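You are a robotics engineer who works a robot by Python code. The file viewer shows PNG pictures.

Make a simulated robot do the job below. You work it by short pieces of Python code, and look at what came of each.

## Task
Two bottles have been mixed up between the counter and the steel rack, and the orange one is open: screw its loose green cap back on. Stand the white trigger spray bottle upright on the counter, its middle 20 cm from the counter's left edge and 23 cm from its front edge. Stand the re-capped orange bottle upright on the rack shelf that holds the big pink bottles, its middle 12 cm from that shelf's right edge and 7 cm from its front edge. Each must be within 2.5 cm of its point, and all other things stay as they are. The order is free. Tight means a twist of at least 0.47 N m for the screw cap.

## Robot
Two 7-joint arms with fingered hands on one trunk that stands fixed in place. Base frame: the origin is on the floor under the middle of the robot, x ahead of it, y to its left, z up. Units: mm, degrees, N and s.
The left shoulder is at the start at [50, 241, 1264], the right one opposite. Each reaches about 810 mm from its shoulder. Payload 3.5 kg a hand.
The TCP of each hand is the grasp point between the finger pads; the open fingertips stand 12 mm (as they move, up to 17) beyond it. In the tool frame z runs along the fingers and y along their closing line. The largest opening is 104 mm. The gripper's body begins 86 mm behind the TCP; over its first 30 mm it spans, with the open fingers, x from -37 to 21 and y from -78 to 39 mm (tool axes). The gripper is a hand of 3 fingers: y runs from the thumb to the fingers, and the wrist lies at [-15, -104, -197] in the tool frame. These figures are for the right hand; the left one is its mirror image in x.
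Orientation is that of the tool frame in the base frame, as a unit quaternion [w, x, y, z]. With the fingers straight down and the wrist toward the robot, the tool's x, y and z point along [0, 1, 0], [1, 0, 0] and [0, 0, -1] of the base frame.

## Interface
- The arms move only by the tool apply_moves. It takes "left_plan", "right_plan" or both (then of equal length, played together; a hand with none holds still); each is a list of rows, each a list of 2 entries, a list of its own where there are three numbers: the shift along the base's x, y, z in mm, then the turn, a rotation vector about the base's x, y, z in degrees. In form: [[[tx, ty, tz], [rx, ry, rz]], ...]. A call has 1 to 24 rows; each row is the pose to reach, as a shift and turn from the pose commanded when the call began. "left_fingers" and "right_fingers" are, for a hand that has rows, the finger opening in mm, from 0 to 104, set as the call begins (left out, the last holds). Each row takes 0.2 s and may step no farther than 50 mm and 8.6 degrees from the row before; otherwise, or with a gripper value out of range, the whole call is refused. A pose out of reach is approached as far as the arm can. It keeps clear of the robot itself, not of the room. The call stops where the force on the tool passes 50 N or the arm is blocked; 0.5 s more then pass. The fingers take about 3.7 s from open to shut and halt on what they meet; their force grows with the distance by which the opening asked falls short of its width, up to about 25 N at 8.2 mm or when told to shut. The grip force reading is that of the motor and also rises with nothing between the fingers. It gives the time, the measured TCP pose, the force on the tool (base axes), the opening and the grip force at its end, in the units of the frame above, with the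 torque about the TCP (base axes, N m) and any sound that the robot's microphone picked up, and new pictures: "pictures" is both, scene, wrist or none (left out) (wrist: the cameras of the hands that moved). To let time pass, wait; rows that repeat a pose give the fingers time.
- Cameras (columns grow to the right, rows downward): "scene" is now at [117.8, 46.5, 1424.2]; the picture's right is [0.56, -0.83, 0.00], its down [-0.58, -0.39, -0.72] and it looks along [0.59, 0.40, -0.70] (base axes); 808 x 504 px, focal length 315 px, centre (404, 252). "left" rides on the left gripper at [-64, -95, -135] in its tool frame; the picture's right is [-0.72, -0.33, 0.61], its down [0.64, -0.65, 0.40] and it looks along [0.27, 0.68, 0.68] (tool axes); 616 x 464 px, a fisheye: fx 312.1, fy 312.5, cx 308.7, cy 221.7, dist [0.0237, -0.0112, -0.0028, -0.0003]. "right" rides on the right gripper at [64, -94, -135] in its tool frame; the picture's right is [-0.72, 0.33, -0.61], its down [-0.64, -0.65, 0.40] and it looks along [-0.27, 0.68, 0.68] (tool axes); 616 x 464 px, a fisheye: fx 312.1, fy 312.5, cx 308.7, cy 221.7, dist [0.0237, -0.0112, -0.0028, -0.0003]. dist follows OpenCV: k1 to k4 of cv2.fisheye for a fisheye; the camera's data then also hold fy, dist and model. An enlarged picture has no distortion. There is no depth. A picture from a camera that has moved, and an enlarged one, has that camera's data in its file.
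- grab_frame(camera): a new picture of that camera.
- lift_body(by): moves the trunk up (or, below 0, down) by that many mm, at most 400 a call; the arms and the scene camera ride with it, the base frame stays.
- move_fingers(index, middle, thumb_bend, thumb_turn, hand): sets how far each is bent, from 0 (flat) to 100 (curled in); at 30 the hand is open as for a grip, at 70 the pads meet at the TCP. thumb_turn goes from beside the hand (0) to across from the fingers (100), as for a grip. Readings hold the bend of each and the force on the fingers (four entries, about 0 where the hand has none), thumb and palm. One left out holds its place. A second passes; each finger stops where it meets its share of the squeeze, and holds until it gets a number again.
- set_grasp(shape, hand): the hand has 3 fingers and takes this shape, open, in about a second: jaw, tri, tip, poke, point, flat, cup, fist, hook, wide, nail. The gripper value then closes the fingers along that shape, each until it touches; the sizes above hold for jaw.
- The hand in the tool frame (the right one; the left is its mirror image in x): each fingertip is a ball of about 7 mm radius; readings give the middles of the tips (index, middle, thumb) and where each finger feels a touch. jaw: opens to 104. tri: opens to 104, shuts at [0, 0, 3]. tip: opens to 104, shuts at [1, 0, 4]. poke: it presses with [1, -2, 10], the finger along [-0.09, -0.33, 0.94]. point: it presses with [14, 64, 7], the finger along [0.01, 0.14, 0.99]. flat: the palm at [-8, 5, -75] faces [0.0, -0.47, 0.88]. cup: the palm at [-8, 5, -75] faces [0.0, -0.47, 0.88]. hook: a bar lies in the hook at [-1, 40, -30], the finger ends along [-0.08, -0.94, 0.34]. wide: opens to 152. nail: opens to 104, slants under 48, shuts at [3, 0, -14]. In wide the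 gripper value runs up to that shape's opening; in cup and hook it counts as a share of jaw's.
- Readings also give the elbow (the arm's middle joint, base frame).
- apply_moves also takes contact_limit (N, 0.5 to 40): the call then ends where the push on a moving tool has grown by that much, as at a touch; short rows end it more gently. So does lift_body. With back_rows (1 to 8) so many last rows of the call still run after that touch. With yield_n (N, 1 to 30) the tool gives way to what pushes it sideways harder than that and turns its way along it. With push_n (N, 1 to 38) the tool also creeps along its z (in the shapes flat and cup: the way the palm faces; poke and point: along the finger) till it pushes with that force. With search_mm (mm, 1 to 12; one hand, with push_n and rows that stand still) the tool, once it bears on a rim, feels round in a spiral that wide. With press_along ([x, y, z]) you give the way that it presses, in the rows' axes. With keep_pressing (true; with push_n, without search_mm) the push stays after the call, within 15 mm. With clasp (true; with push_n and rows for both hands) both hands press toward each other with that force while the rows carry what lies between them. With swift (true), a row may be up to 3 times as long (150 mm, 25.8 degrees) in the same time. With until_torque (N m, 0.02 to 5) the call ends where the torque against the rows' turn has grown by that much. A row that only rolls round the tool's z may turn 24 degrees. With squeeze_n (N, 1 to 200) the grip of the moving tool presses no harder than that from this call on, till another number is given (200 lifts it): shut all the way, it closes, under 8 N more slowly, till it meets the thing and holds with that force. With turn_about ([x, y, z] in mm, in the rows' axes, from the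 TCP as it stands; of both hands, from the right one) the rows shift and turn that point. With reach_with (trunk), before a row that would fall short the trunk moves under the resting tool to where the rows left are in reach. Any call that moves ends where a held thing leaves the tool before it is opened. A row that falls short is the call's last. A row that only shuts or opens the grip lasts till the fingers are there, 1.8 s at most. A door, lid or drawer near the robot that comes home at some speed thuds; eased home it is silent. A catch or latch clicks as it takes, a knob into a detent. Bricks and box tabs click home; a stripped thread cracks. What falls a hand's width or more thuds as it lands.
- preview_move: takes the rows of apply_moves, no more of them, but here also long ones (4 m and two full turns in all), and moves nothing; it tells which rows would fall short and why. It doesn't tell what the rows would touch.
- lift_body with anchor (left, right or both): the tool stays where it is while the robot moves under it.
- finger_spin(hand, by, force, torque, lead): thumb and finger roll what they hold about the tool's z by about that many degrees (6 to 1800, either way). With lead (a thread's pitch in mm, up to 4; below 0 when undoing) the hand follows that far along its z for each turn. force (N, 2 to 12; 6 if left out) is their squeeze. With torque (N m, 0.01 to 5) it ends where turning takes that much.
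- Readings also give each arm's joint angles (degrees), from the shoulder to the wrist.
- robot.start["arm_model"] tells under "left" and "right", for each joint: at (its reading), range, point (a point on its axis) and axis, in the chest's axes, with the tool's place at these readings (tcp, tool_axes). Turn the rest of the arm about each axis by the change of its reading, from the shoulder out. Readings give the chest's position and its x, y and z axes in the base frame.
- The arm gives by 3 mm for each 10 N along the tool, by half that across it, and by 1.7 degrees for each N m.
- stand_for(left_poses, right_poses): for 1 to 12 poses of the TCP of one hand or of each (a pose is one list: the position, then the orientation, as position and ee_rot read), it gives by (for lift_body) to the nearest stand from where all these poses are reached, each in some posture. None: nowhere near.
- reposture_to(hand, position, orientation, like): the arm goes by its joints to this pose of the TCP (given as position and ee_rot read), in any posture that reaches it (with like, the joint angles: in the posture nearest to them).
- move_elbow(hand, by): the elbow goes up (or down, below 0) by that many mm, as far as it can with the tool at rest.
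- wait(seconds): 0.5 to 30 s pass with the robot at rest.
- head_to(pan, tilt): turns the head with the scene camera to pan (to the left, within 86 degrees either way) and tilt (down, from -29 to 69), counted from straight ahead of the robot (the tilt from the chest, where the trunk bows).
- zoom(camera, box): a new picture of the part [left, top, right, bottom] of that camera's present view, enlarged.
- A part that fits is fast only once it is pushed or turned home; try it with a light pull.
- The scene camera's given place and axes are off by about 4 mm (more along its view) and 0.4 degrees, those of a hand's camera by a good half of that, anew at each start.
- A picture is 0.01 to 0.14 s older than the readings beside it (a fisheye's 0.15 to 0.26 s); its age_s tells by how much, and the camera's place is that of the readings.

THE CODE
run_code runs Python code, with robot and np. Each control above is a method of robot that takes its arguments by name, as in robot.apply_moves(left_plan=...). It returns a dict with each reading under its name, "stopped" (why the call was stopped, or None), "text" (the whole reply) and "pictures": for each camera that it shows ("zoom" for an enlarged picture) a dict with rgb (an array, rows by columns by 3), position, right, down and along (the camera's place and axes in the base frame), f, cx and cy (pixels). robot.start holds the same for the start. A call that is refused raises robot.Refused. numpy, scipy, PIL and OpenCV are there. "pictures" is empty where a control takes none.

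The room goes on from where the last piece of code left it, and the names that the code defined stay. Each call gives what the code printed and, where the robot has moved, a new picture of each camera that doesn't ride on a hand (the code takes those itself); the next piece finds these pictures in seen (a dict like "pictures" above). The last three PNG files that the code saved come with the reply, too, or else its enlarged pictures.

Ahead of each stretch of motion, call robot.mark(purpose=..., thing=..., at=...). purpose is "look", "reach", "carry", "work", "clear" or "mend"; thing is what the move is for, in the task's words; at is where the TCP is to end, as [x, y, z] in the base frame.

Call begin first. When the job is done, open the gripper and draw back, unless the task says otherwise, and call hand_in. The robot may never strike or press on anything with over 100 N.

Request:
begin()

```text
The code runs in /workdir/runs/start0.
time_s: 0.0
left_position: [370.0, 389.2, 1393.2]
left_ee_rot: [0.0, 0.707, 0.707, 0.0]
left_wrist_force: [-0.1, -0.1, 0.4]
left_torque: [-0.02, 0.01, -0.01]
left_finger_gap: 103.7
left_finger_force: 0.2
left_shape: jaw
left_bend: [30.0, 30.0, 30.0, 97.0]
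left_finger forces: [0.0, 0.0, 0.0, 0.1, 0.0, 0.1]
left_fingertips: [[-6.0, 59.2, 3.7], [10.4, 59.3, 3.9], [-0.3, -58.6, 1.5]]
left_joint angles: [15.6, 123.4, 28.0, 98.1, 119.0, -83.8, 22.1]
left_elbow: [39.8, 487.0, 1443.5]
right_position: [409.8, 20.8, 1348.4]
right_ee_rot: [0.0, 0.707, 0.707, 0.001]
right_wrist_force: [0.3, 0.7, -1.3]
right_torque: [0.01, 0.02, 0.0]
right_finger_gap: 103.5
right_finger_force: 0.1
right_shape: jaw
right_bend: [30.0, 30.0, 30.0, 97.0]
right_finger forces: [0.1, 0.0, 0.1, 0.1, 0.0, 0.0]
right_fingertips: [[6.0, 57.3, 3.5], [-10.9, 58.9, 5.2], [-0.2, -57.6, 1.7]]
right_joint angles: [127.6, 7.6, -71.4, 90.0, -94.4, 107.9, -99.0]
right_elbow: [299.6, -252.3, 1433.8]
trunk travel left (down, up): [-360.0, 394.0]
chest position: [31.4, 0.9, 1266.1]
chest axes: [[0.9964, 0.0004, -0.0843], [-0.0004, 1.0, 0.0], [0.0843, 0.0, 0.9964]]
head pan, tilt: [34.2, 44.2]
at 0 s; pictures: scene
```

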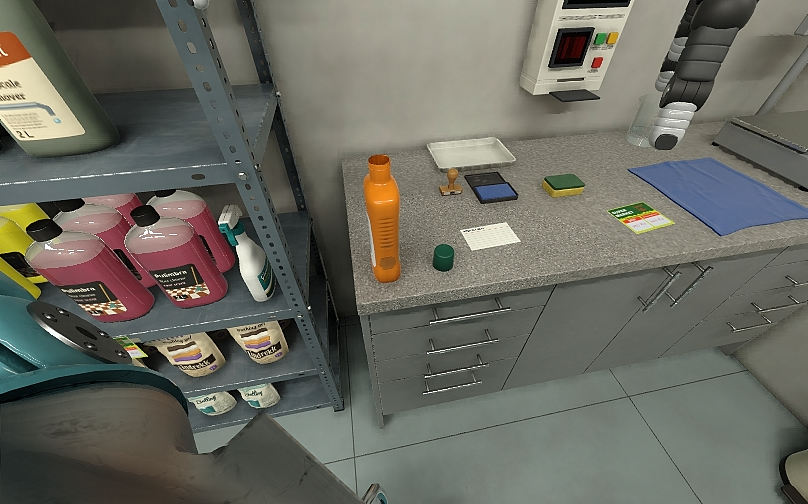

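```python
s=robot.start
for k,v in s.items():
    if k not in('pictures','text'): print(k,v)
p=s['pictures']['scene']
print({k:v for k,v in p.items() if k!='rgb'})
z1=robot.zoom(camera='scene',box=[330,135,500,305])
z2=robot.zoom(camera='scene',box=[150,170,330,350])
print({k:v for k,v in z1['pictures']['zoom'].items() if k!='rgb'}, z1['pictures']['zoom']['rgb'].shape)
print(z1['text'])
```

```text
stopped None
time_s 0.0
left_position [370.0, 389.2, 1393.2]
left_ee_rot [0.0, 0.707, 0.707, 0.0]
left_wrist_force [-0.1, -0.1, 0.4]
left_torque [-0.02, 0.01, -0.01]
left_finger_gap 103.7
left_finger_force 0.2
left_shape jaw
left_bend [30.0, 30.0, 30.0, 97.0]
left_finger forces [0.0, 0.0, 0.0, 0.1, 0.0, 0.1]
left_fingertips [[-6.0, 59.2, 3.7], [10.4, 59.3, 3.9], [-0.3, -58.6, 1.5]]
left_joint angles [15.6, 123.4, 28.0, 98.1, 119.0, -83.8, 22.1]
left_elbow [39.8, 487.0, 1443.5]
right_position [409.8, 20.8, 1348.4]
right_ee_rot [0.0, 0.707, 0.707, 0.001]
right_wrist_force [0.3, 0.7, -1.3]
right_torque [0.01, 0.02, 0.0]
right_finger_gap 103.5
right_finger_force 0.1
right_shape jaw
right_bend [30.0, 30.0, 30.0, 97.0]
right_finger forces [0.1, 0.0, 0.1, 0.1, 0.0, 0.0]
right_fingertips [[6.0, 57.3, 3.5], [-10.9, 58.9, 5.2], [-0.2, -57.6, 1.7]]
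right_joint angles [127.6, 7.6, -71.4, 90.0, -94.4, 107.9, -99.0]
right_elbow [299.6, -252.3, 1433.8]
trunk travel left (down, up) [-360.0, 394.0]
chest position [31.4, 0.9, 1266.1]
chest axes [[0.9964, 0.0004, -0.0843], [-0.0004, 1.0, 0.0], [0.0843, 0.0, 0.9964]]
head pan, tilt [34.2, 44.2]
arm_model {'left': {'at': [15.62, 123.35, 27.98, 98.08, 119.01, -83.84, 22.07], 'range': [[-66.0, 170.0], [-23.0, 147.0], [-147.0, 147.0], [2.0, 144.0], [-164.0, 164.0], [-115.0, 115.0], [-172.0, 172.0]], 'point': [[20.0, 173.5, 0.0], [20.0, 240.5, 0.0], [6.6, 316.1, 47.9], [-3.2, 485.0, 177.4], [63.1, 474.5, 242.5], [206.7, 404.0, 343.8], [243.4, 404.0, 302.8]], 'axis': [[0.0, -1.0, 0.0], [0.9631, 0.0, 0.2692], [0.148, -0.8353, -0.5295], [0.6504, 0.4856, -0.5842], [-0.7585, 0.3727, -0.5346], [-0.2788, -0.927, -0.2507], [-0.6671, -0.0008, 0.745]], 'slides': [False, False, False, False, False, False, False], 'tcp': [327.5, 389.0, 156.0], 'tool_axes': [[-0.0011, 1.0, 0.0001], [0.9964, 0.0011, 0.0844], [0.0844, 0.0002, -0.9964]]}, 'right': {'at': [127.62, 7.56, -71.41, 89.97, -94.36, 107.92, -98.98], 'range': [[-66.0, 170.0], [-23.0, 147.0], [-147.0, 147.0], [2.0, 144.0], [-164.0, 164.0], [-115.0, 115.0], [-172.0, 172.0]], 'point': [[20.0, -173.5, 0.0], [20.0, -240.5, 0.0], [91.0, -252.4, 54.8], [254.0, -253.2, 192.0], [268.1, -173.3, 238.7], [250.1, 4.5, 300.9], [286.7, 4.6, 260.0]], 'axis': [[0.0, -1.0, 0.0], [0.6105, 0.0, -0.792], [0.7851, -0.1316, 0.6052], [-0.6119, -0.3161, 0.7251], [-0.0953, 0.9395, 0.3291], [-0.7364, 0.1559, -0.6584], [0.6667, 0.0013, -0.7454]], 'slides': [False, False, False, False, False, False, False], 'tcp': [370.7, 19.9, 113.2], 'tool_axes': [[-0.001, 1.0, 0.0008], [0.9965, 0.0009, 0.0838], [0.0838, 0.0009, -0.9965]]}}
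{'position': array([ 117.8,   46.5, 1424.2]), 'right': array([ 0.562 , -0.8272,  0.    ]), 'down': array([-0.5762, -0.3915, -0.7174]), 'along': array([ 0.5934,  0.4032, -0.6966]), 'f': 314.9, 'cx': 404.0, 'cy': 252.0, 'age_s': 0.038}
{'position': array([ 117.8,   46.5, 1424.2]), 'right': array([ 0.562 , -0.8272,  0.    ]), 'down': array([-0.5762, -0.3915, -0.7174]), 'along': array([ 0.5934,  0.4032, -0.6966]), 'f': 933.6, 'cx': 371.4, 'cy': 346.9, 'age_s': 0.038} (504, 808, 3)
2.96 times; it has an f, cx and cy of its own
at 0 s; pictures: 002_zoom.png, 003_zoom.png
```

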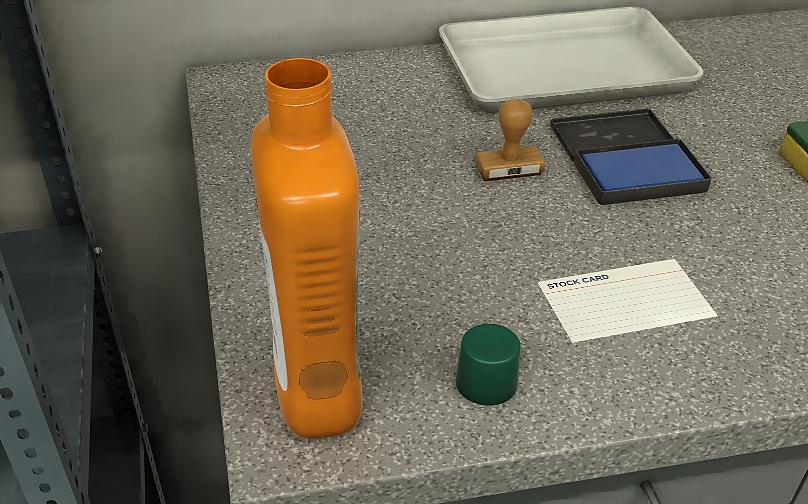

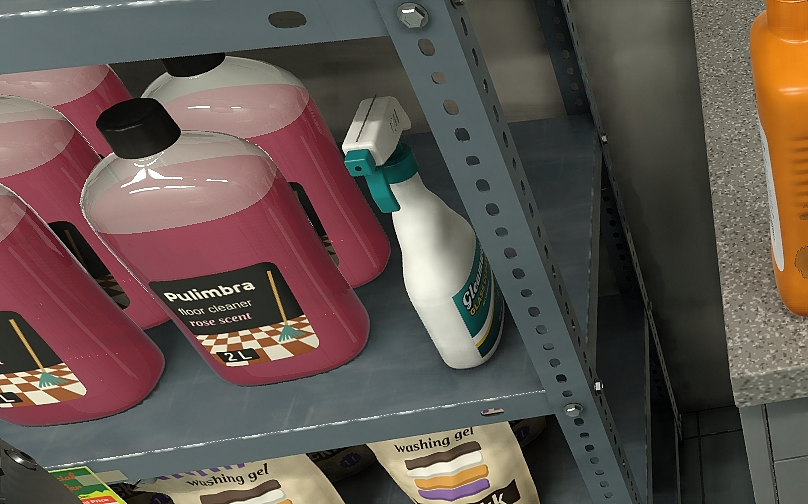

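```python
from PIL import Image, ImageDraw
import cv2
from scipy.spatial.transform import Rotation as Rot
def save(p,name):
    Image.fromarray(p['rgb'] if isinstance(p,dict) else p).save(name)
def info(p): return {k:(np.round(v,4).tolist() if isinstance(v,np.ndarray) else v) for k,v in p.items() if k!='rgb'}
S0=robot.start['pictures']['scene']
L0=robot.grab_frame(camera='left')['pictures']['left']
R0=robot.grab_frame(camera='right')['pictures']['right']
print(info(L0));print(info(R0))
save(L0,'L0.png');save(R0,'R0.png')
Image.fromarray(S0['rgb']).resize((1616,1008),Image.LANCZOS).save('S0.png')
```

```text
{'position': [275.7, 325.4, 1529.3], 'right': [-0.3261, -0.7196, -0.6131], 'down': [-0.6535, 0.6402, -0.404], 'along': [0.6831, 0.2689, -0.679], 'f': 312.1, 'cx': 308.7, 'cy': 221.7, 'fy': 312.5, 'dist': [0.0237, -0.0112, -0.0028, -0.0003], 'model': 'fisheye', 'age_s': 0.229}
{'position': [314.7, 83.3, 1483.0], 'right': [0.328, -0.7196, 0.612], 'down': [-0.6525, -0.6411, -0.404], 'along': [0.6831, -0.2669, -0.6798], 'f': 312.1, 'cx': 308.7, 'cy': 221.7, 'fy': 312.5, 'dist': [0.0237, -0.0112, -0.0028, -0.0003], 'model': 'fisheye', 'age_s': 0.176}
at 0 s; pictures: L0.png, R0.png, S0.png
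```

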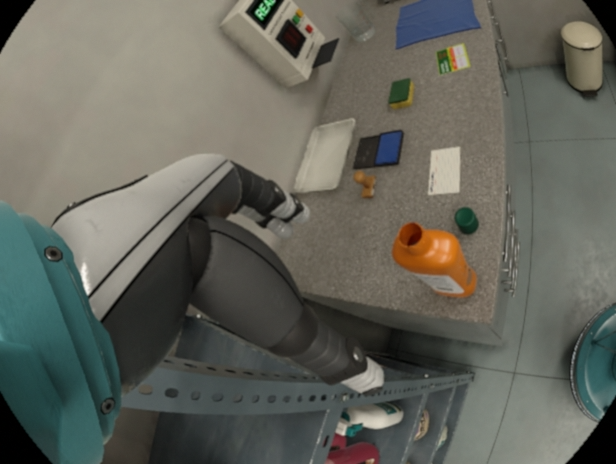

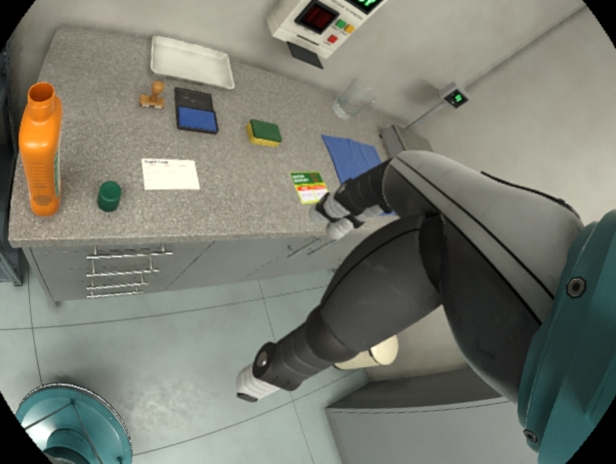

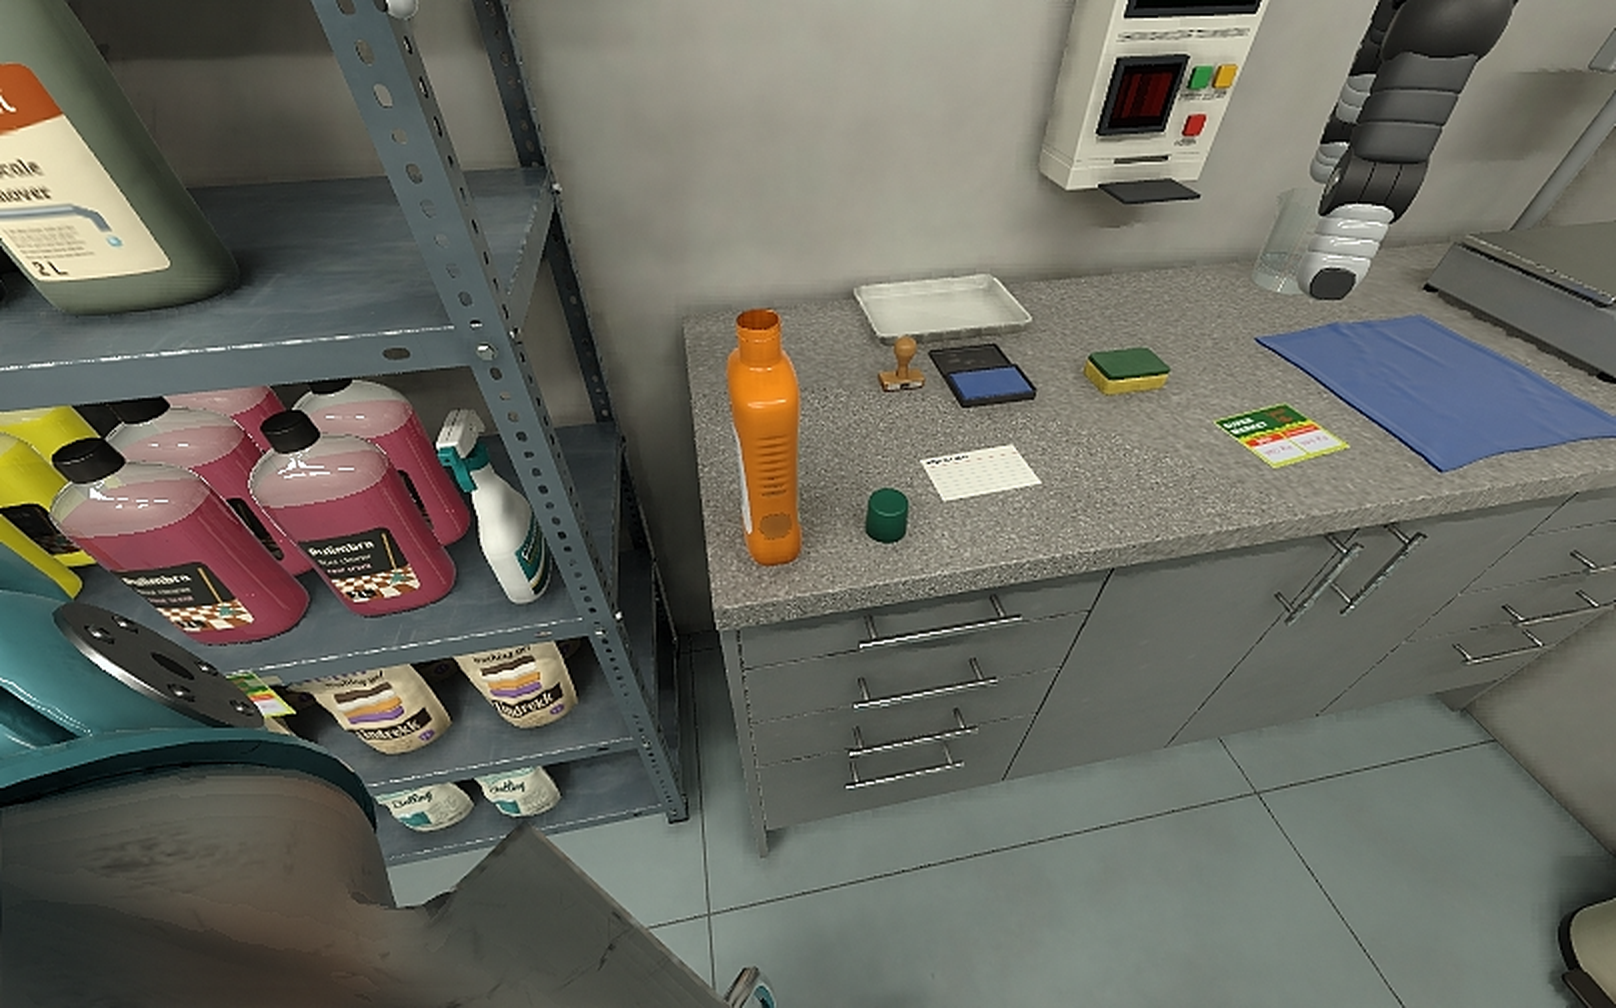

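```python
def A(x): return np.array(x,float)
def ray(p,u,v):
    if p.get('model')=='fisheye':
        K=A([[p['f'],0,p['cx']],[0,p['fy'],p['cy']],[0,0,1]])
        x,y=cv2.fisheye.undistortPoints(A([[[u,v]]]),K,A(p['dist']))[0,0]
    else:
        x=(u-p['cx'])/p['f'];y=(v-p['cy'])/p.get('fy',p['f'])
    d=A(p['right'])*x+A(p['down'])*y+A(p['along'])
    return A(p['position']),d/np.linalg.norm(d)
def proj(p,X):
    X=np.atleast_2d(A(X))-A(p['position'])
    c=np.stack([X@A(p['right']),X@A(p['down']),X@A(p['along'])],1)
    if p.get('model')=='fisheye':
        r=np.hypot(c[:,0],c[:,1]);th=np.arctan2(r,c[:,2]);k=p['dist']
        td=th*(1+k[0]*th**2+k[1]*th**4+k[2]*th**6+k[3]*th**8)
        return np.stack([p['cx']+p['f']*td*c[:,0]/r,p['cy']+p['fy']*td*c[:,1]/r],1)
    return np.stack([p['cx']+p['f']*c[:,0]/c[:,2],p['cy']+p.get('fy',p['f'])*c[:,1]/c[:,2]],1)
def tri(*obs):
    M=np.zeros((3,3));b=np.zeros(3);rs=[]
    for p,u,v in obs:
        o,d=ray(p,u,v);P=np.eye(3)-np.outer(d,d);M+=P;b+=P@o;rs.append((o,P))
    X=np.linalg.solve(M,b)
    return np.round(X,1),[round(float(np.linalg.norm(P@(X-o))),1) for o,P in rs]
def onz(p,u,v,z):
    o,d=ray(p,u,v);return np.round(o+d*(z-o[2])/d[2],1)
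def zoom(c,box,name=None):
    p=robot.zoom(camera=c,box=box)['pictures']['zoom']
    if name: save(p,name)
    return p
ZS=zoom('scene',[345,205,535,325],'ZS.png')
ZL=zoom('left',[370,135,570,345],'ZL.png')
ZR=zoom('right',[0,70,220,260],'ZR.png')
for p in (ZS,ZL,ZR): print(info(p),p['rgb'].shape)
```

```text
{'position': [117.8, 46.5, 1424.2], 'right': [0.562, -0.8272, 0.0], 'down': [-0.5762, -0.3915, -0.7174], 'along': [0.5934, 0.4032, -0.6966], 'f': 1322.6, 'cx': 252.8, 'cy': 197.4, 'age_s': 0.038} (504, 808, 3)
{'position': [275.7, 325.4, 1529.3], 'right': [-0.3261, -0.7196, -0.6131], 'down': [-0.6535, 0.6402, -0.404], 'along': [0.6831, 0.2689, -0.679], 'f': 628.7, 'cx': -125.2, 'cy': 251.2, 'age_s': 0.229} (616, 616, 3)
{'position': [314.7, 83.3, 1483.0], 'right': [0.328, -0.7196, 0.612], 'down': [-0.6525, -0.6411, -0.404], 'along': [0.6831, -0.2669, -0.6798], 'f': 426.1, 'cx': 740.7, 'cy': 450.0, 'age_s': 0.176} (616, 616, 3)
at 0 s; pictures: ZS.png, ZL.png, ZR.png
```

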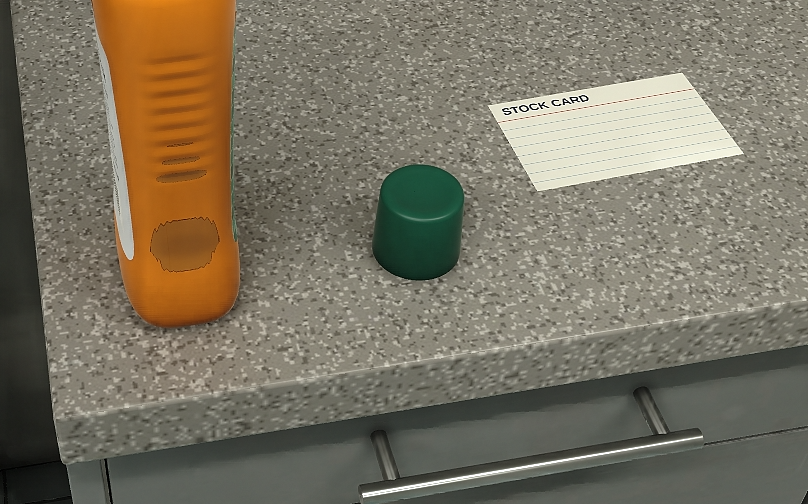

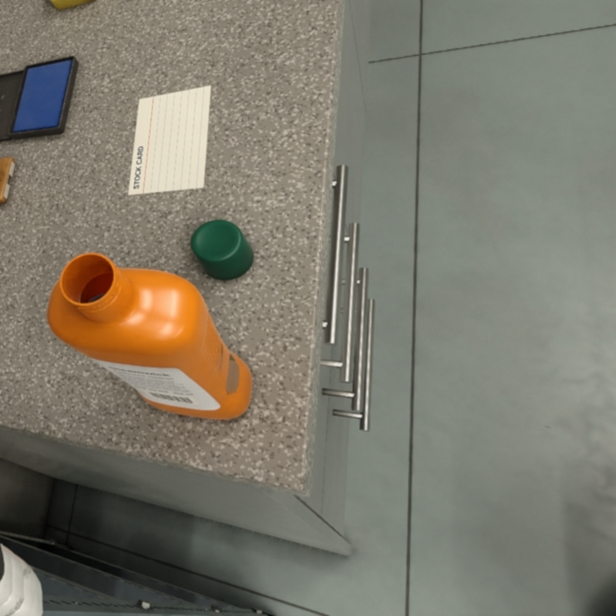

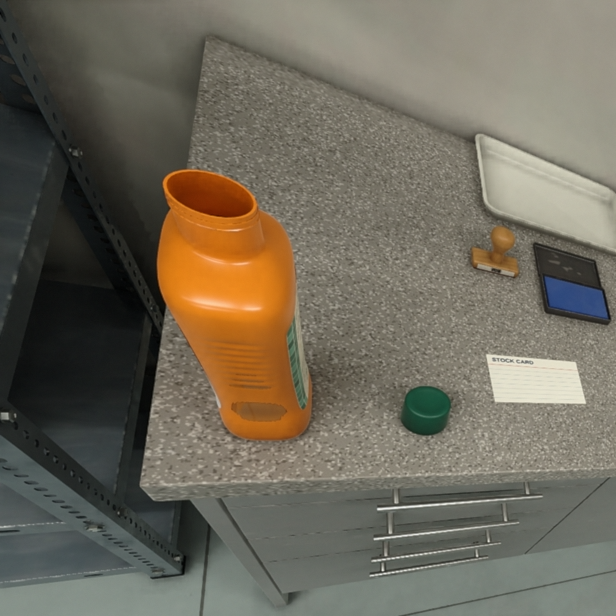

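```python
for a,b,c in zip([(488,105),(682,73),(743,153),(538,191),(55,419),(421,192)],[(128.5,194),(139,99),(210.5,86),(204,187),(304,490),(216,241)],[(486,354),(575,361),(585,403),(495,402),(141,485),(428,402)]):
    print(tri((ZS,*a),(ZL,*b),(ZR,*c)), tri((ZL,*b),(ZR,*c)))
Z1=z1['pictures']['zoom'];Z2=z2['pictures']['zoom']
print('neck',tri((Z1,298,73),(ZL,87.5,279.5),(ZR,210.5,194.5)),tri((ZL,87.5,279.5),(ZR,210.5,194.5)))
print('back corner',tri((Z1,187,68),(ZR,207,38)))
ZS2=zoom('scene',[345,145,415,215],'ZS2.png')
ZL2=zoom('left',[385,200,490,305],'ZL2.png')
ZR2=zoom('right',[10,70,80,150],'ZR2.png')
```

```text
(array([696.7, 269.4, 912.8]), [1.3, 2.1, 3.3]) (array([700.4, 269.6, 906.6]), [2.4, 2.4])
(array([792.8, 185.7, 911.1]), [1.2, 1.7, 2.9]) (array([797.1, 185.4, 905.1]), [2.0, 2.0])
(array([741.1, 129.6, 911.5]), [1.7, 2.0, 3.5]) (array([746.3, 128.5, 903.2]), [2.2, 2.2])
(array([646.3, 212.9, 912. ]), [1.4, 2.2, 3.5]) (array([649.8, 212.7, 905.1]), [2.5, 2.5])
(array([377.8, 335.7, 911.2]), [0.9, 2.8, 2.1]) (array([378. , 335.3, 911.9]), [2.4, 2.4])
(array([570.1, 248.8, 952.7]), [1.3, 2.0, 3.2]) (array([572.6, 248.8, 946.7]), [2.3, 2.3])
neck (array([ 488.3,  346.6, 1173.1]), [0.7, 1.2, 1.5]) (array([ 489. ,  346.7, 1171.8]), [1.2, 1.2])
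back corner (array([789.5, 745.4, 928.5]), [2.3, 2.3])
at 0 s; pictures: ZS2.png, ZL2.png, ZR2.png
```

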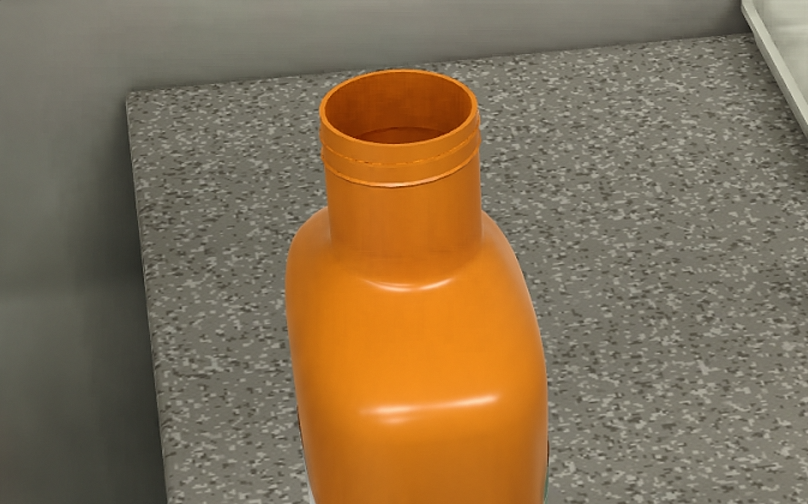

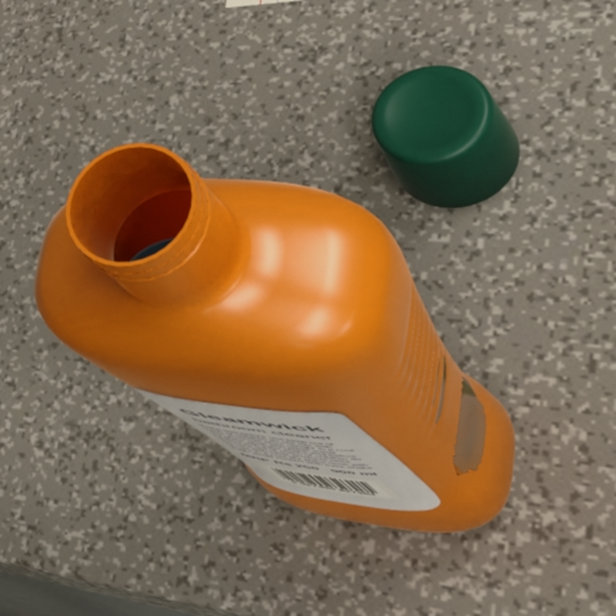

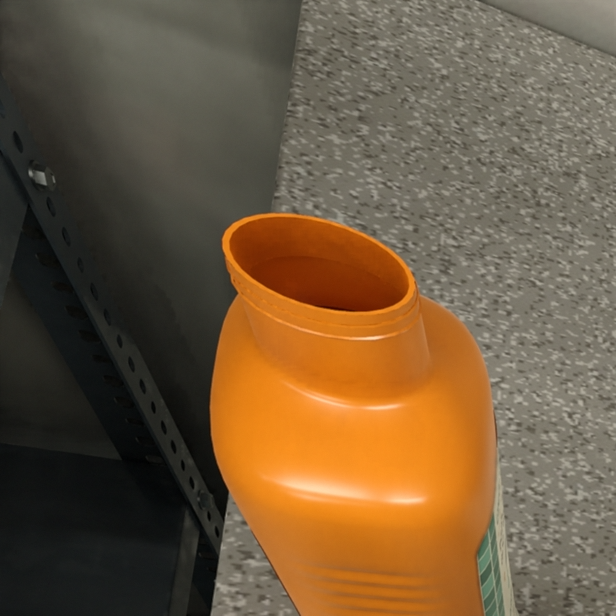

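```python
zc=910
print('front edge',onz(ZS,55,419,zc),onz(ZS,400,365,zc),onz(ZS,807,300,zc),onz(S0,807,227,zc),onz(ZL,304,490,zc),onz(ZL,340,0,zc),onz(ZR,141,485,zc))
print('left edge',onz(ZS2,126,93,zc),onz(ZS2,169,503,zc),onz(ZL,0,422,zc),onz(ZR,207,38,zc))
ZS3=zoom('scene',[200,190,330,335],'ZS3.png')
ZL3=zoom('left',[310,370,440,463],'ZL3.png')
ZS4=zoom('scene',[130,60,350,230],'ZS4.png')
```

```text
front edge [377.7 336.9 910. ] [498.4 217.3 910. ] [653.8  64.4 910. ] [1209.8 -455.4  910. ] [380.8 335.7 910. ] [723.9  -5.8 910. ] [375.8 335.6 910. ]
left edge [814.9 776.5 910. ] [588.5 549.1 910. ] [575.3 529.  910. ] [804.9 764.1 910. ]
at 0 s; pictures: ZS3.png, ZL3.png, ZS4.png
```

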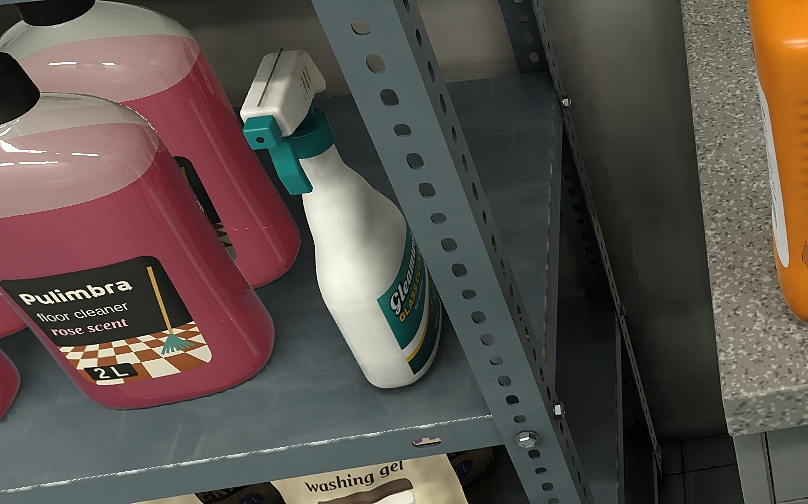

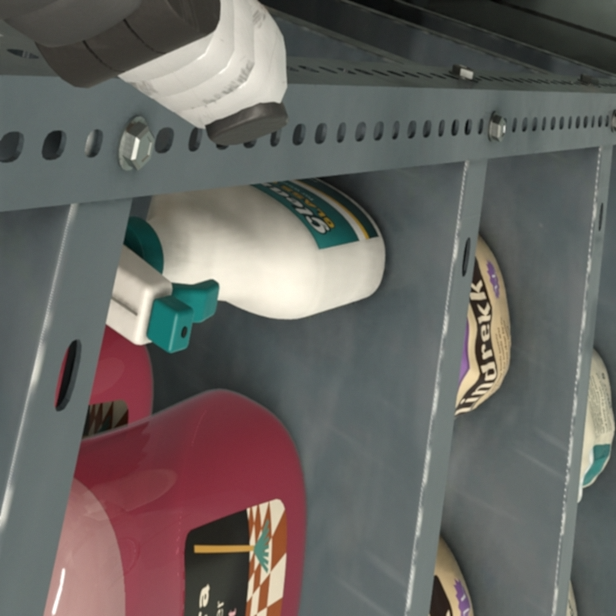

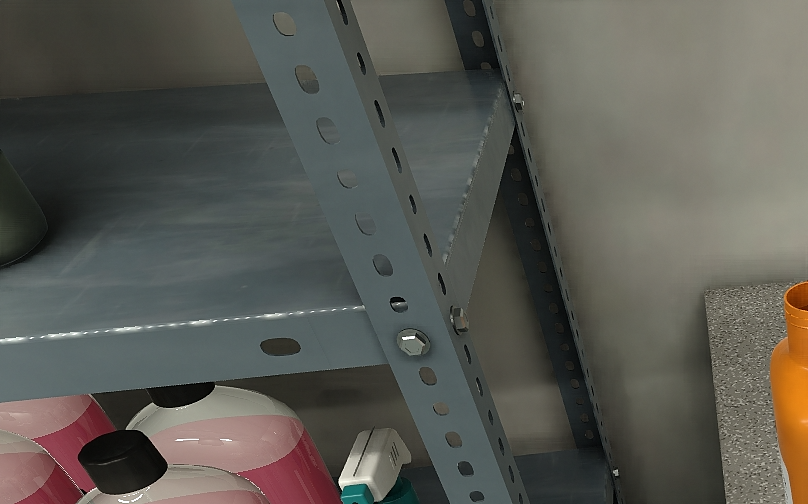

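```python
c45=np.sqrt(.5)
U=A([c45,-c45,0]);V=A([c45,c45,0]);Zv=A([0,0,1])   # U: to the right along the furniture, V: into the furniture
def uv(X): X=A(X);return np.round([X@U,X@V,X[2]],1)
def xyz(u,v,z): return u*U+v*V+z*Zv
def onv(p,u_,v_,vv):
    o,d=ray(p,u_,v_);return o+d*(vv-o@V)/(d@V)
def onu(p,u_,v_,uu):
    o,d=ray(p,u_,v_);return o+d*(uu-o@U)/(d@U)
for n,o in dict(bolt_up=[(ZS4,412,343),(ZL3,139,143)],bolt_lo=[(ZS3,527,440),(ZL3,500,126)],slot_up=[(ZS4,280,346),(ZL3,68,375)],slot_lo=[(ZS3,426,441),(ZL3,466.5,257)],nozzle=[(ZS3,260,140),(ZL3,184,332)],
   edge_lo=[(ZS3,492,414),(ZL3,466,161)],edge_up=[(ZS4,363,307),(ZL3,75,204)],sidebolt_lo=[(ZS3,559,410),(ZL3,464,72),(ZR,92,527)],sidebolt_up=[(ZS4,460,319),(ZR,5,416)],backbolt_up=[(ZS4,518,101),(ZR,75,151)]).items():
    X,e=tri(*o);print(n,X,uv(X),e)
for q in [onz(ZS,55,419,zc),onz(ZS,400,365,zc),onz(ZS,807,300,zc),onz(ZL,304,490,zc),onz(ZL,340,0,zc),onz(ZR,141,485,zc),onz(ZS2,126,93,zc),onz(ZS2,169,503,zc),onz(ZL,0,422,zc),onz(ZR,207,38,zc)]: print(uv(q))
print('neck',uv([488.3,346.6,1173]),'cap',uv([570,248.8,952]))
```

```text
bolt_up [ 362.8  548.2 1138.9] [-131.1  644.2 1138.9] [2.4, 2.4]
bolt_lo [364.5 547.7 712.2] [-129.5  645.   712.2] [2.0, 2.0]
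slot_up [ 315.7  604.4 1141. ] [-204.1  650.6 1141. ] [2.1, 2.1]
slot_lo [317.2 604.1 721.4] [-202.9  651.5  721.4] [1.6, 1.6]
nozzle [324.4 641.1 997.7] [-223.9  682.7  997.7] [1.9, 1.9]
edge_lo [355.9 569.3 738.3] [-150.9  654.2  738.3] [0.9, 0.9]
edge_up [ 352.8  567.4 1160.4] [-151.7  650.7 1160.4] [2.2, 2.2]
sidebolt_lo [364.9 470.6 779.2] [-74.7 590.8 779.2] [25.4, 61.7, 85.2]
sidebolt_up [ 292.9  251.9 1273.4] [  29.   385.2 1273.4] [57.2, 57.2]
backbolt_up [ 362.9  301.5 1305.8] [  43.4  469.8 1305.8] [54.5, 54.5]
[ 28.8 505.3 910. ]
[198.8 506.1 910. ]
[416.8 507.8 910. ]
[ 31.9 506.6 910. ]
[516.  507.8 910. ]
[ 28.4 503.  910. ]
[  27.2 1125.3  910. ]
[ 27.9 804.4 910. ]
[ 32.7 780.9 910. ]
[  28.8 1109.5  910. ]
neck [ 100.2  590.4 1173. ] cap [227.1 579.  952. ]
at 0 s; pictures: none, as the robot has not moved
```

```python
zs=737
for n,o in dict(sidebolt_lo=[(ZS3,559,410),(ZL3,464,72),(ZR,5,416)],backbolt_lo=[(ZS3,566,102),(ZR,75,151)]).items():
    X,e=tri(*o);print(n,X,uv(X),e)
print('front edge',[uv(onz(ZS3,*q,zs)) for q in [(492,414),(250,450),(0,490)]],[uv(onz(ZL3,*q,zs)) for q in [(466,161),(407,615)]])
print('right edge',[uv(onz(ZS3,*q,zs)) for q in [(554,80),(551,200),(545,370)]])
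print('up: right edge',[uv(onz(ZS4,*q,1160)) for q in [(445,262),(503,80)]],'front',[uv(onz(ZS4,*q,1160)) for q in [(363,307),(0,341)]],'lip',[uv(onv(ZS4,*q,650)) for q in [(388,364),(0,402)]],uv(onv(ZL3,131,199,650)))
print('post',[uv(onv(ZS4,*q,648)) for q in [(363,307),(446,300),(237,0),(326,0)]])
print('pink base',[uv(onz(ZS3,*q,zs)) for q in [(120,409),(200,400),(250,380),(272,350)]],[uv(onz(ZL3,*q,zs)) for q in [(220,389),(270,410),(300,460),(304,560)]])
print('pink2 base',[uv(onz(ZS3,*q,zs)) for q in [(260,288),(290,268),(300,245)]])
print('spray base',[uv(onz(ZS3,*q,zs)) for q in [(365,380),(390,389),(420,378),(437,350)]],[uv(onz(ZL3,*q,zs)) for q in [(385,255),(376,290),(370,215),(340,187)]])
def topview(p,z,u0,u1,v0,v1,s=2):
    uu,vv=np.meshgrid(np.arange(u0,u1,1/s),np.arange(v1,v0,-1/s))
    X=uu.reshape(-1,1)*U+vv.reshape(-1,1)*V+z*Zv
    q=proj(p,X).reshape(*uu.shape,2).astype(np.float32)
    im=cv2.remap(p['rgb'],q[...,0],q[...,1],cv2.INTER_LINEAR)
    for u in range(int(np.ceil(u0/50)*50),u1,50):
        cv2.line(im,(int((u-u0)*s),0),(int((u-u0)*s),im.shape[0]),(255,255,0),1);cv2.putText(im,str(u),(int((u-u0)*s)+2,12),0,.4,(255,255,0))
    for v in range(int(np.ceil(v0/50)*50),v1,50):
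        cv2.line(im,(0,int((v1-v)*s)),(im.shape[1],int((v1-v)*s)),(255,255,0),1);cv2.putText(im,str(v),(2,int((v1-v)*s)-2),0,.4,(255,255,0))
    return im
save(np.hstack([topview(ZS3,zs,-400,-80,620,950),topview(ZL3,zs,-400,-80,620,950)]),'t1.png')
save(np.hstack([topview(Z1,zc,0,500,480,1000,1.5),topview(L0,zc,0,500,480,1000,1.5)]),'t2.png')
```

```text
sidebolt_lo [394.9 546.9 715.4] [-107.5  666.   715.4] [0.3, 4.0, 4.3]
backbolt_lo [667.7 818.6 723.3] [-106.7 1051.   723.3] [0.8, 0.8]
front edge [array([-152.2,  655.1,  737. ]), array([-325.6,  655.5,  737. ]), array([-493.9,  653.3,  737. ])] [array([-150.3,  654.9,  737. ]), array([-372.5,  653.1,  737. ])]
right edge [array([-117.2, 1073.2,  737. ]), array([-115.,  889.,  737.]), array([-114.1,  690.5,  737. ])]
up: right edge [array([-116.5,  700.9, 1160. ]), array([-118. , 1056.2, 1160. ])] front [array([-154.3,  651.2, 1160. ]), array([-340. ,  648.8, 1160. ])] lip [array([-153.5,  650. , 1123.3]), array([-362.8,  650. , 1122.8])] [-149.3  650.  1126.7]
post [array([-153. ,  648. , 1161.6]), array([-108. ,  648. , 1161.4]), array([-150.4,  648. , 1314.2]), array([-113. ,  648. , 1312.6])]
pink base [array([-431.1,  713. ,  737. ]), array([-373.4,  710.5,  737. ]), array([-339.9,  723.6,  737. ]), array([-329.2,  751.9,  737. ])] [array([-330.2,  778.9,  737. ]), array([-324.6,  745.6,  737. ]), array([-338.4,  722.8,  737. ]), array([-380.9,  711.3,  737. ])]
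pink2 base [array([-353.1,  824.3,  737. ]), array([-332.8,  844. ,  737. ]), array([-329.7,  871.4,  737. ])]
spray base [array([-251.7,  706.8,  737. ]), array([-231.4,  694. ,  737. ]), array([-209.7,  700.7,  737. ]), array([-199.5,  727.2,  737. ])] [array([-217.2,  692.8,  737. ]), array([-236.8,  694.9,  737. ]), array([-200.7,  705.2,  737. ]), array([-193.7,  726.1,  737. ])]
at 0 s; pictures: t1.png, t2.png
```

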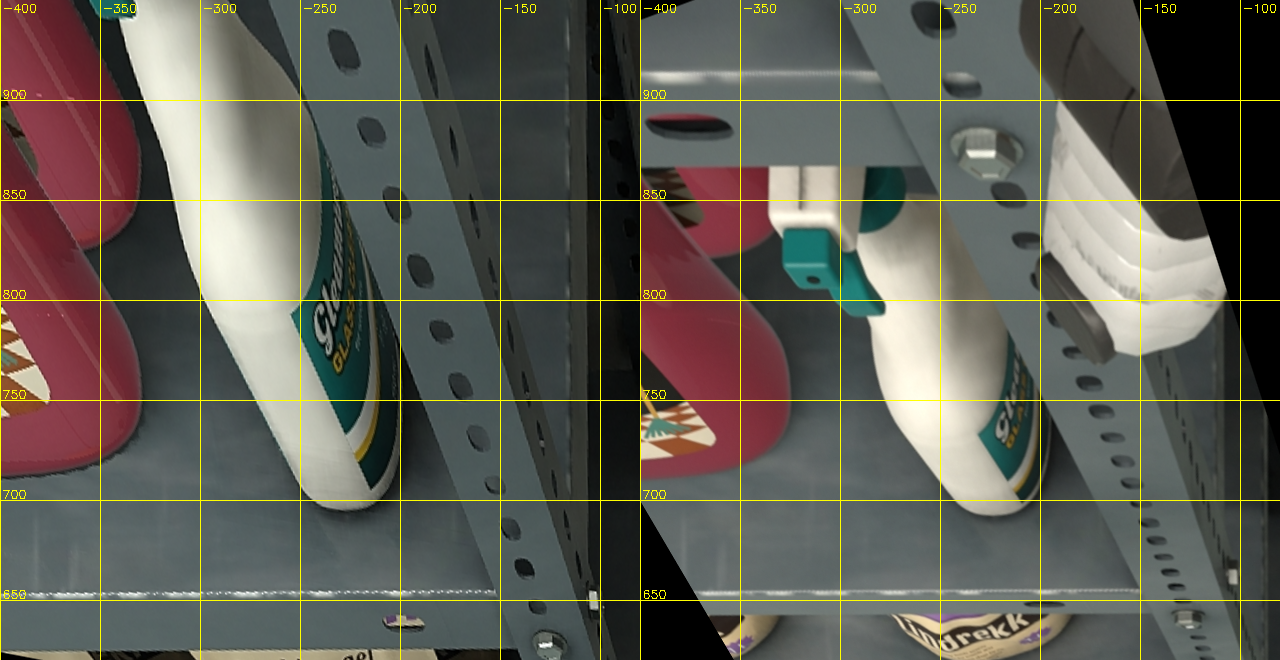

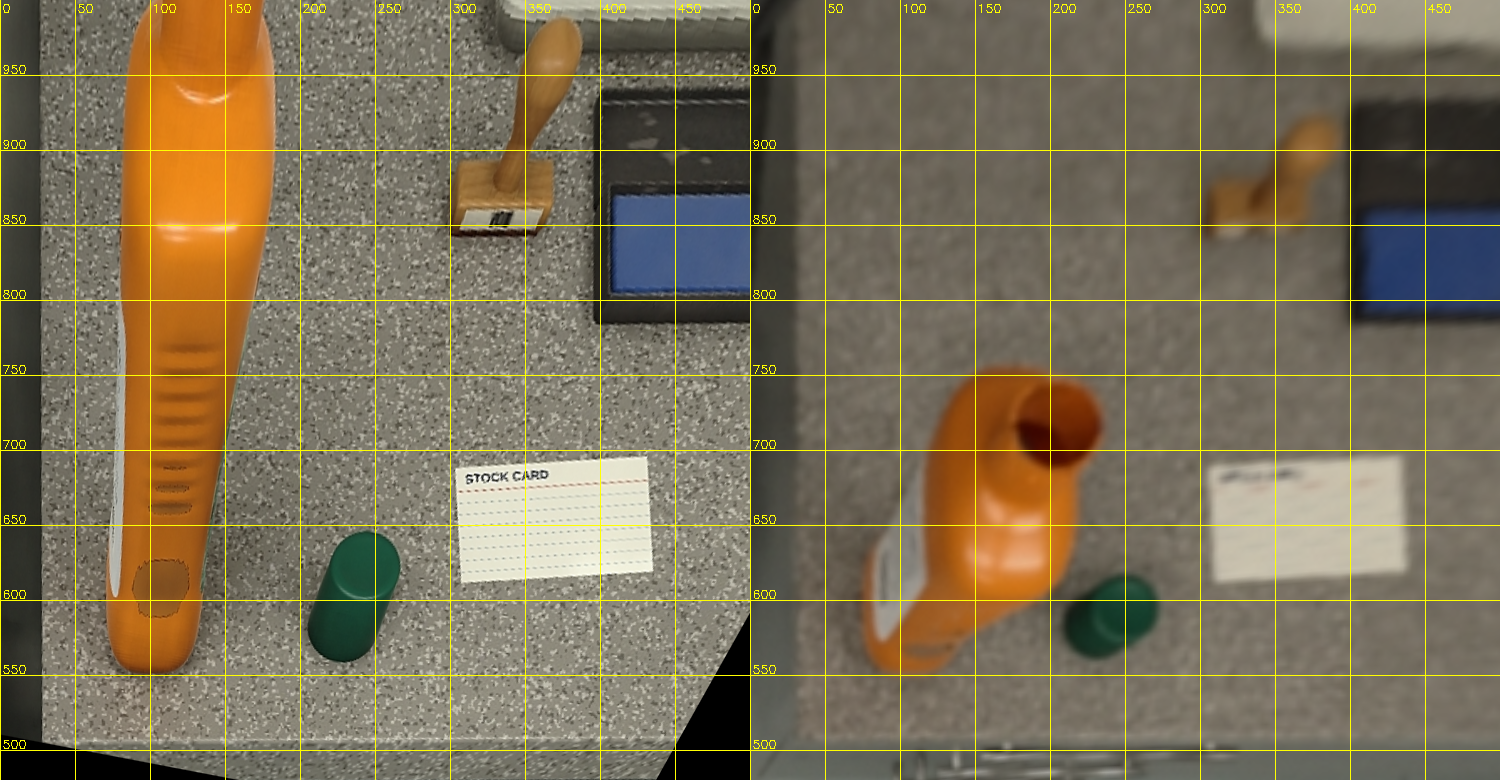

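```python
from scipy.optimize import least_squares
AM=robot.start['arm_model']
def q2R(q): return Rot.from_quat([q[1],q[2],q[3],q[0]]).as_matrix()
def R2q(R): q=Rot.from_matrix(R).as_quat();return [float(q[3]),float(q[0]),float(q[1]),float(q[2])]
def fk(h,q,chest=None):
    m=AM[h];R=np.eye(3);t=np.zeros(3);pts=[]
    for i in range(7):
        p=A(m['point'][i]);a=A(m['axis'][i]);a/=np.linalg.norm(a)
        pts.append(R@p+t)
        Ri=Rot.from_rotvec(a*np.radians(q[i]-m['at'][i])).as_matrix()
        t=R@(p-Ri@p)+t;R=R@Ri
    P=R@A(m['tcp'])+t;T=R@A(m['tool_axes']).T
    cp,ca=chest if chest else (A(robot.start['chest position']),A(robot.start['chest axes']).T)
    return ca@P+cp,ca@T,[ca@p+cp for p in pts]
print(fk('left',AM['left']['at'])[:2])
for h in AM:
    P=A(AM[h]['point']);print(np.linalg.norm(P[3]-P[1]),np.linalg.norm(P[5]-P[3]))
    q=list(AM[h]['at']);q[3]=2;p=fk(h,q)[2];print('max',np.linalg.norm(p[5]-p[1]))
def Rdown(psi):
    y=A([np.cos(np.radians(psi)),np.sin(np.radians(psi)),0]);z=-Zv;return np.stack([np.cross(y,z),y,z],1)
def Rside(h,th,pitch=0):
    # th: heading of the fingers from V toward +U ; pitch: down
    t=np.radians(th);p=np.radians(pitch)
    f=V*np.cos(t)+U*np.sin(t);r=U*np.cos(t)-V*np.sin(t)
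    z=f*np.cos(p)-Zv*np.sin(p);y=r if h=='right' else -r
    return np.stack([np.cross(y,z),y,z],1)
def pose(P,R): return [float(x) for x in P]+R2q(R)
for th in (0,-10,-20):
  for pit in (0,15):
    for z in (1040,1090):
        r=robot.stand_for(right_poses=[pose(xyz(100,591,z),Rside('right',th,pit))]);print(th,pit,z,r['text'][:150])
for psi in (180,150,120,90,0,-90,-120,-150):
    r=robot.stand_for(left_poses=[pose(xyz(100,591,1180),Rdown(psi))]);r2=robot.stand_for(left_poses=[pose(xyz(227,581,938),Rdown(psi))]);print(psi,r.get('by'),r2.get('by'))
for th in (0,15,30):
  for pit in (0,20):
    r=robot.stand_for(left_poses=[pose(xyz(-224,738,860),Rside('left',th,pit))]);r2=robot.stand_for(left_poses=[pose(xyz(229,736,1033),Rside('left',th,pit))]);print(th,pit,r.get('by'),r2.get('by'))
```

```text
(array([ 370.7162 ,  390.031  , 1393.93015]), array([[-1.4876100e-03,  9.9992744e-01,  9.9560000e-05],
       [ 9.9999956e-01,  1.4985600e-03,  2.3376000e-04],
       [ 1.9237000e-04,  9.9640000e-05, -9.9992788e-01]]))
302.9674074880003 279.83561245845743
max 580.8484618371311
302.9542704765853 279.79226222324303
max 580.789596436382
0 0 1040 by: None
0 0 1090 by: None
0 15 1040 by: None
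0 15 1090 by: None
-10 0 1040 by: None
-10 0 1090 by: None
-10 15 1040 by: None
-10 15 1090 by: None
-20 0 1040 by: None
-20 0 1090 by: None
-20 15 1040 by: None
-20 15 1090 by: None
180 None None
150 0.0 -300.0
120 0.0 -300.0
90 0.0 -200.0
0 0.0 0.0
-90 0.0 -300.0
-120 0.0 -300.0
-150 None -300.0
0 0 -100.0 -300.0
0 20 -100.0 -300.0
15 0 -100.0 -200.0
15 20 -100.0 -200.0
30 0 -100.0 -100.0
30 20 -100.0 -100.0
at 0 s; pictures: scene
```

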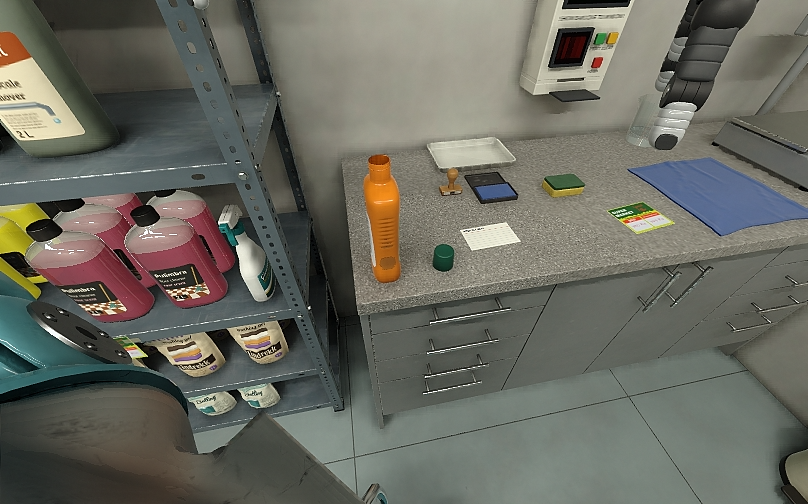

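```python
import time
t0=time.time()
print('cap down',[(psi,robot.stand_for(right_poses=[pose(xyz(227,581,940),Rdown(psi))]).get('by')) for psi in (0,30,45,60,75,90,110)])
for pit in (0,20,40):
    print('bottle side',pit,[(th,robot.stand_for(right_poses=[pose(xyz(100,591,1040),Rside('right',th,pit))]).get('by')) for th in (-30,-45,-60,-75,-90)])
for pit in (30,50,70):
    print('cap side',pit,[(th,robot.stand_for(right_poses=[pose(xyz(227,581,940),Rside('right',th,pit))]).get('by')) for th in (0,-20,-45,-60,-90)])
print(time.time()-t0)
def row(P0,R0,P,R): return [[float(x) for x in (A(P)-A(P0))],[float(x) for x in np.degrees(Rot.from_matrix(R@R0.T).as_rotvec())]]
PL=A(robot.start['left_position']);RL=q2R(robot.start['left_ee_rot']);PR=A(robot.start['right_position']);RR=q2R(robot.start['right_ee_rot'])
r=robot.preview_move(left_plan=[row(PL,RL,xyz(227,581,1200),Rdown(60)),row(PL,RL,xyz(227,581,938),Rdown(60))]);print(r)
```

```text
cap down [(0, None), (30, None), (45, None), (60, None), (75, None), (90, None), (110, None)]
bottle side 0 [(-30, -200.0), (-45, -300.0), (-60, -300.0), (-75, -300.0), (-90, -300.0)]
bottle side 20 [(-30, None), (-45, -300.0), (-60, -300.0), (-75, -300.0), (-90, None)]
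bottle side 40 [(-30, None), (-45, None), (-60, -200.0), (-75, -200.0), (-90, None)]
cap side 30 [(0, None), (-20, -300.0), (-45, -300.0), (-60, -300.0), (-90, -300.0)]
cap side 50 [(0, None), (-20, -300.0), (-45, -300.0), (-60, -300.0), (-90, None)]
cap side 70 [(0, None), (-20, None), (-45, -300.0), (-60, -300.0), (-90, None)]
1.9084489345550537
{'stopped': None, 'text': 'left hand would fall short: row 1, 2 (row 1: joint 2 at its end (1 is at the shoulder); short by 19.0 mm and 3.0 degrees; another posture of the arm reaches the last pose; with reach_with the robot looks for a place from which the rows are in reach)\nleft fingertips at the last pose, as now bent (base frame): [[605.0, 297.0, 936.0], [591.0, 307.0, 935.0], [542.0, 199.0, 937.0]]', 'left hand would fall short': 'row 1, 2 (row 1: joint 2 at its end (1 is at the shoulder); short by 19.0 mm and 3.0 degrees; another posture of the arm reaches the last pose; with reach_with the robot looks for a place from which the rows are in reach)', 'left fingertips at the last pose, as now bent (base frame)': [[605.0, 297.0, 936.0], [591.0, 307.0, 935.0], [542.0, 199.0, 937.0]], 'pictures': {}}
at 0 s; pictures: scene
```

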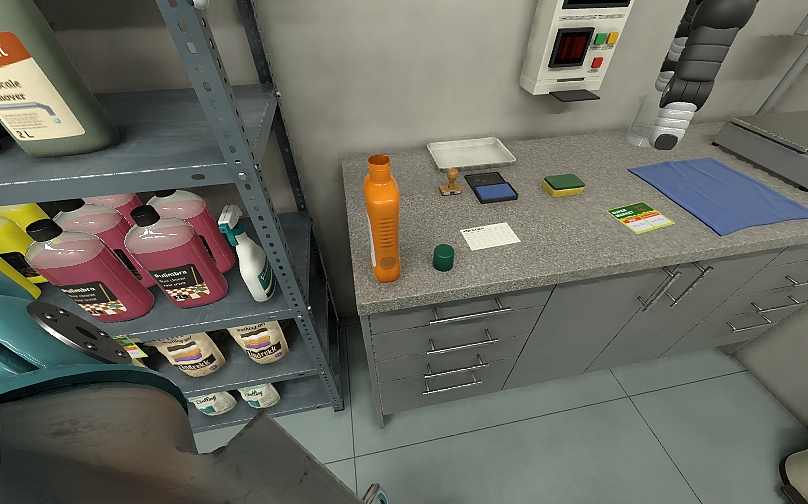

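```python
WL=A([15,-104,-197]);WR=A([-15,-104,-197])
sh0=A([51,241,1264.])
res={}
for ang in (-20,0,15,30,45,60,75):
    d=A([np.cos(np.radians(ang)),0,-np.sin(np.radians(ang))])
    # hand axis (0,.6,.8) along d
    s=A([0,1,0.]);z=.8*d-.6*s;y=.6*d+.8*s;R=np.stack([np.cross(y,z),y,z],1)
    def f(L):
        b=robot.stand_for(left_poses=[pose(sh0+d*L-R@WL,R)]).get('by');return -999 if b is None else b
    Ls=np.arange(560,1000,20);bs=[f(L) for L in Ls]
    out=[]
    for i in range(len(Ls)-1):
        if bs[i]!=bs[i+1]:
            lo,hi=Ls[i],Ls[i+1]
            for k in range(3):
                m=(lo+hi)/2
                if f(m)==bs[i]: lo=m
                else: hi=m
            out.append((bs[i],lo));res.setdefault(bs[i],[]).append((sh0+d*lo)[[0,2]])
    print(ang,out)
for b,P in res.items():
    P=A(P)
    if len(P)>2:
        r=least_squares(lambda c:np.linalg.norm(P-c,axis=1)-581,[100,1264+b],loss='soft_l1');print(b,r.x.round(),r.fun.round())
```

```text
-20 [(100.0, np.int64(560))]
0 [(-200.0, np.float64(577.5))]
15 [(-300.0, np.float64(667.5))]
30 [(-200.0, np.float64(605.0)), (-300.0, np.float64(757.5))]
45 [(-200.0, np.float64(650.0)), (-300.0, np.float64(827.5))]
60 [(-100.0, np.float64(570.0)), (-200.0, np.float64(675.0)), (-300.0, np.float64(870.0))]
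75 [(-100.0, np.float64(575.0)), (-200.0, np.float64(682.5)), (-300.0, np.float64(875.0))]
-200.0 [  52. 1159.] [  5. -22.  -2.   5.   0.]
-300.0 [132. 972.] [-5.  0.  2.  0. -9.]
at 0 s; pictures: scene
```

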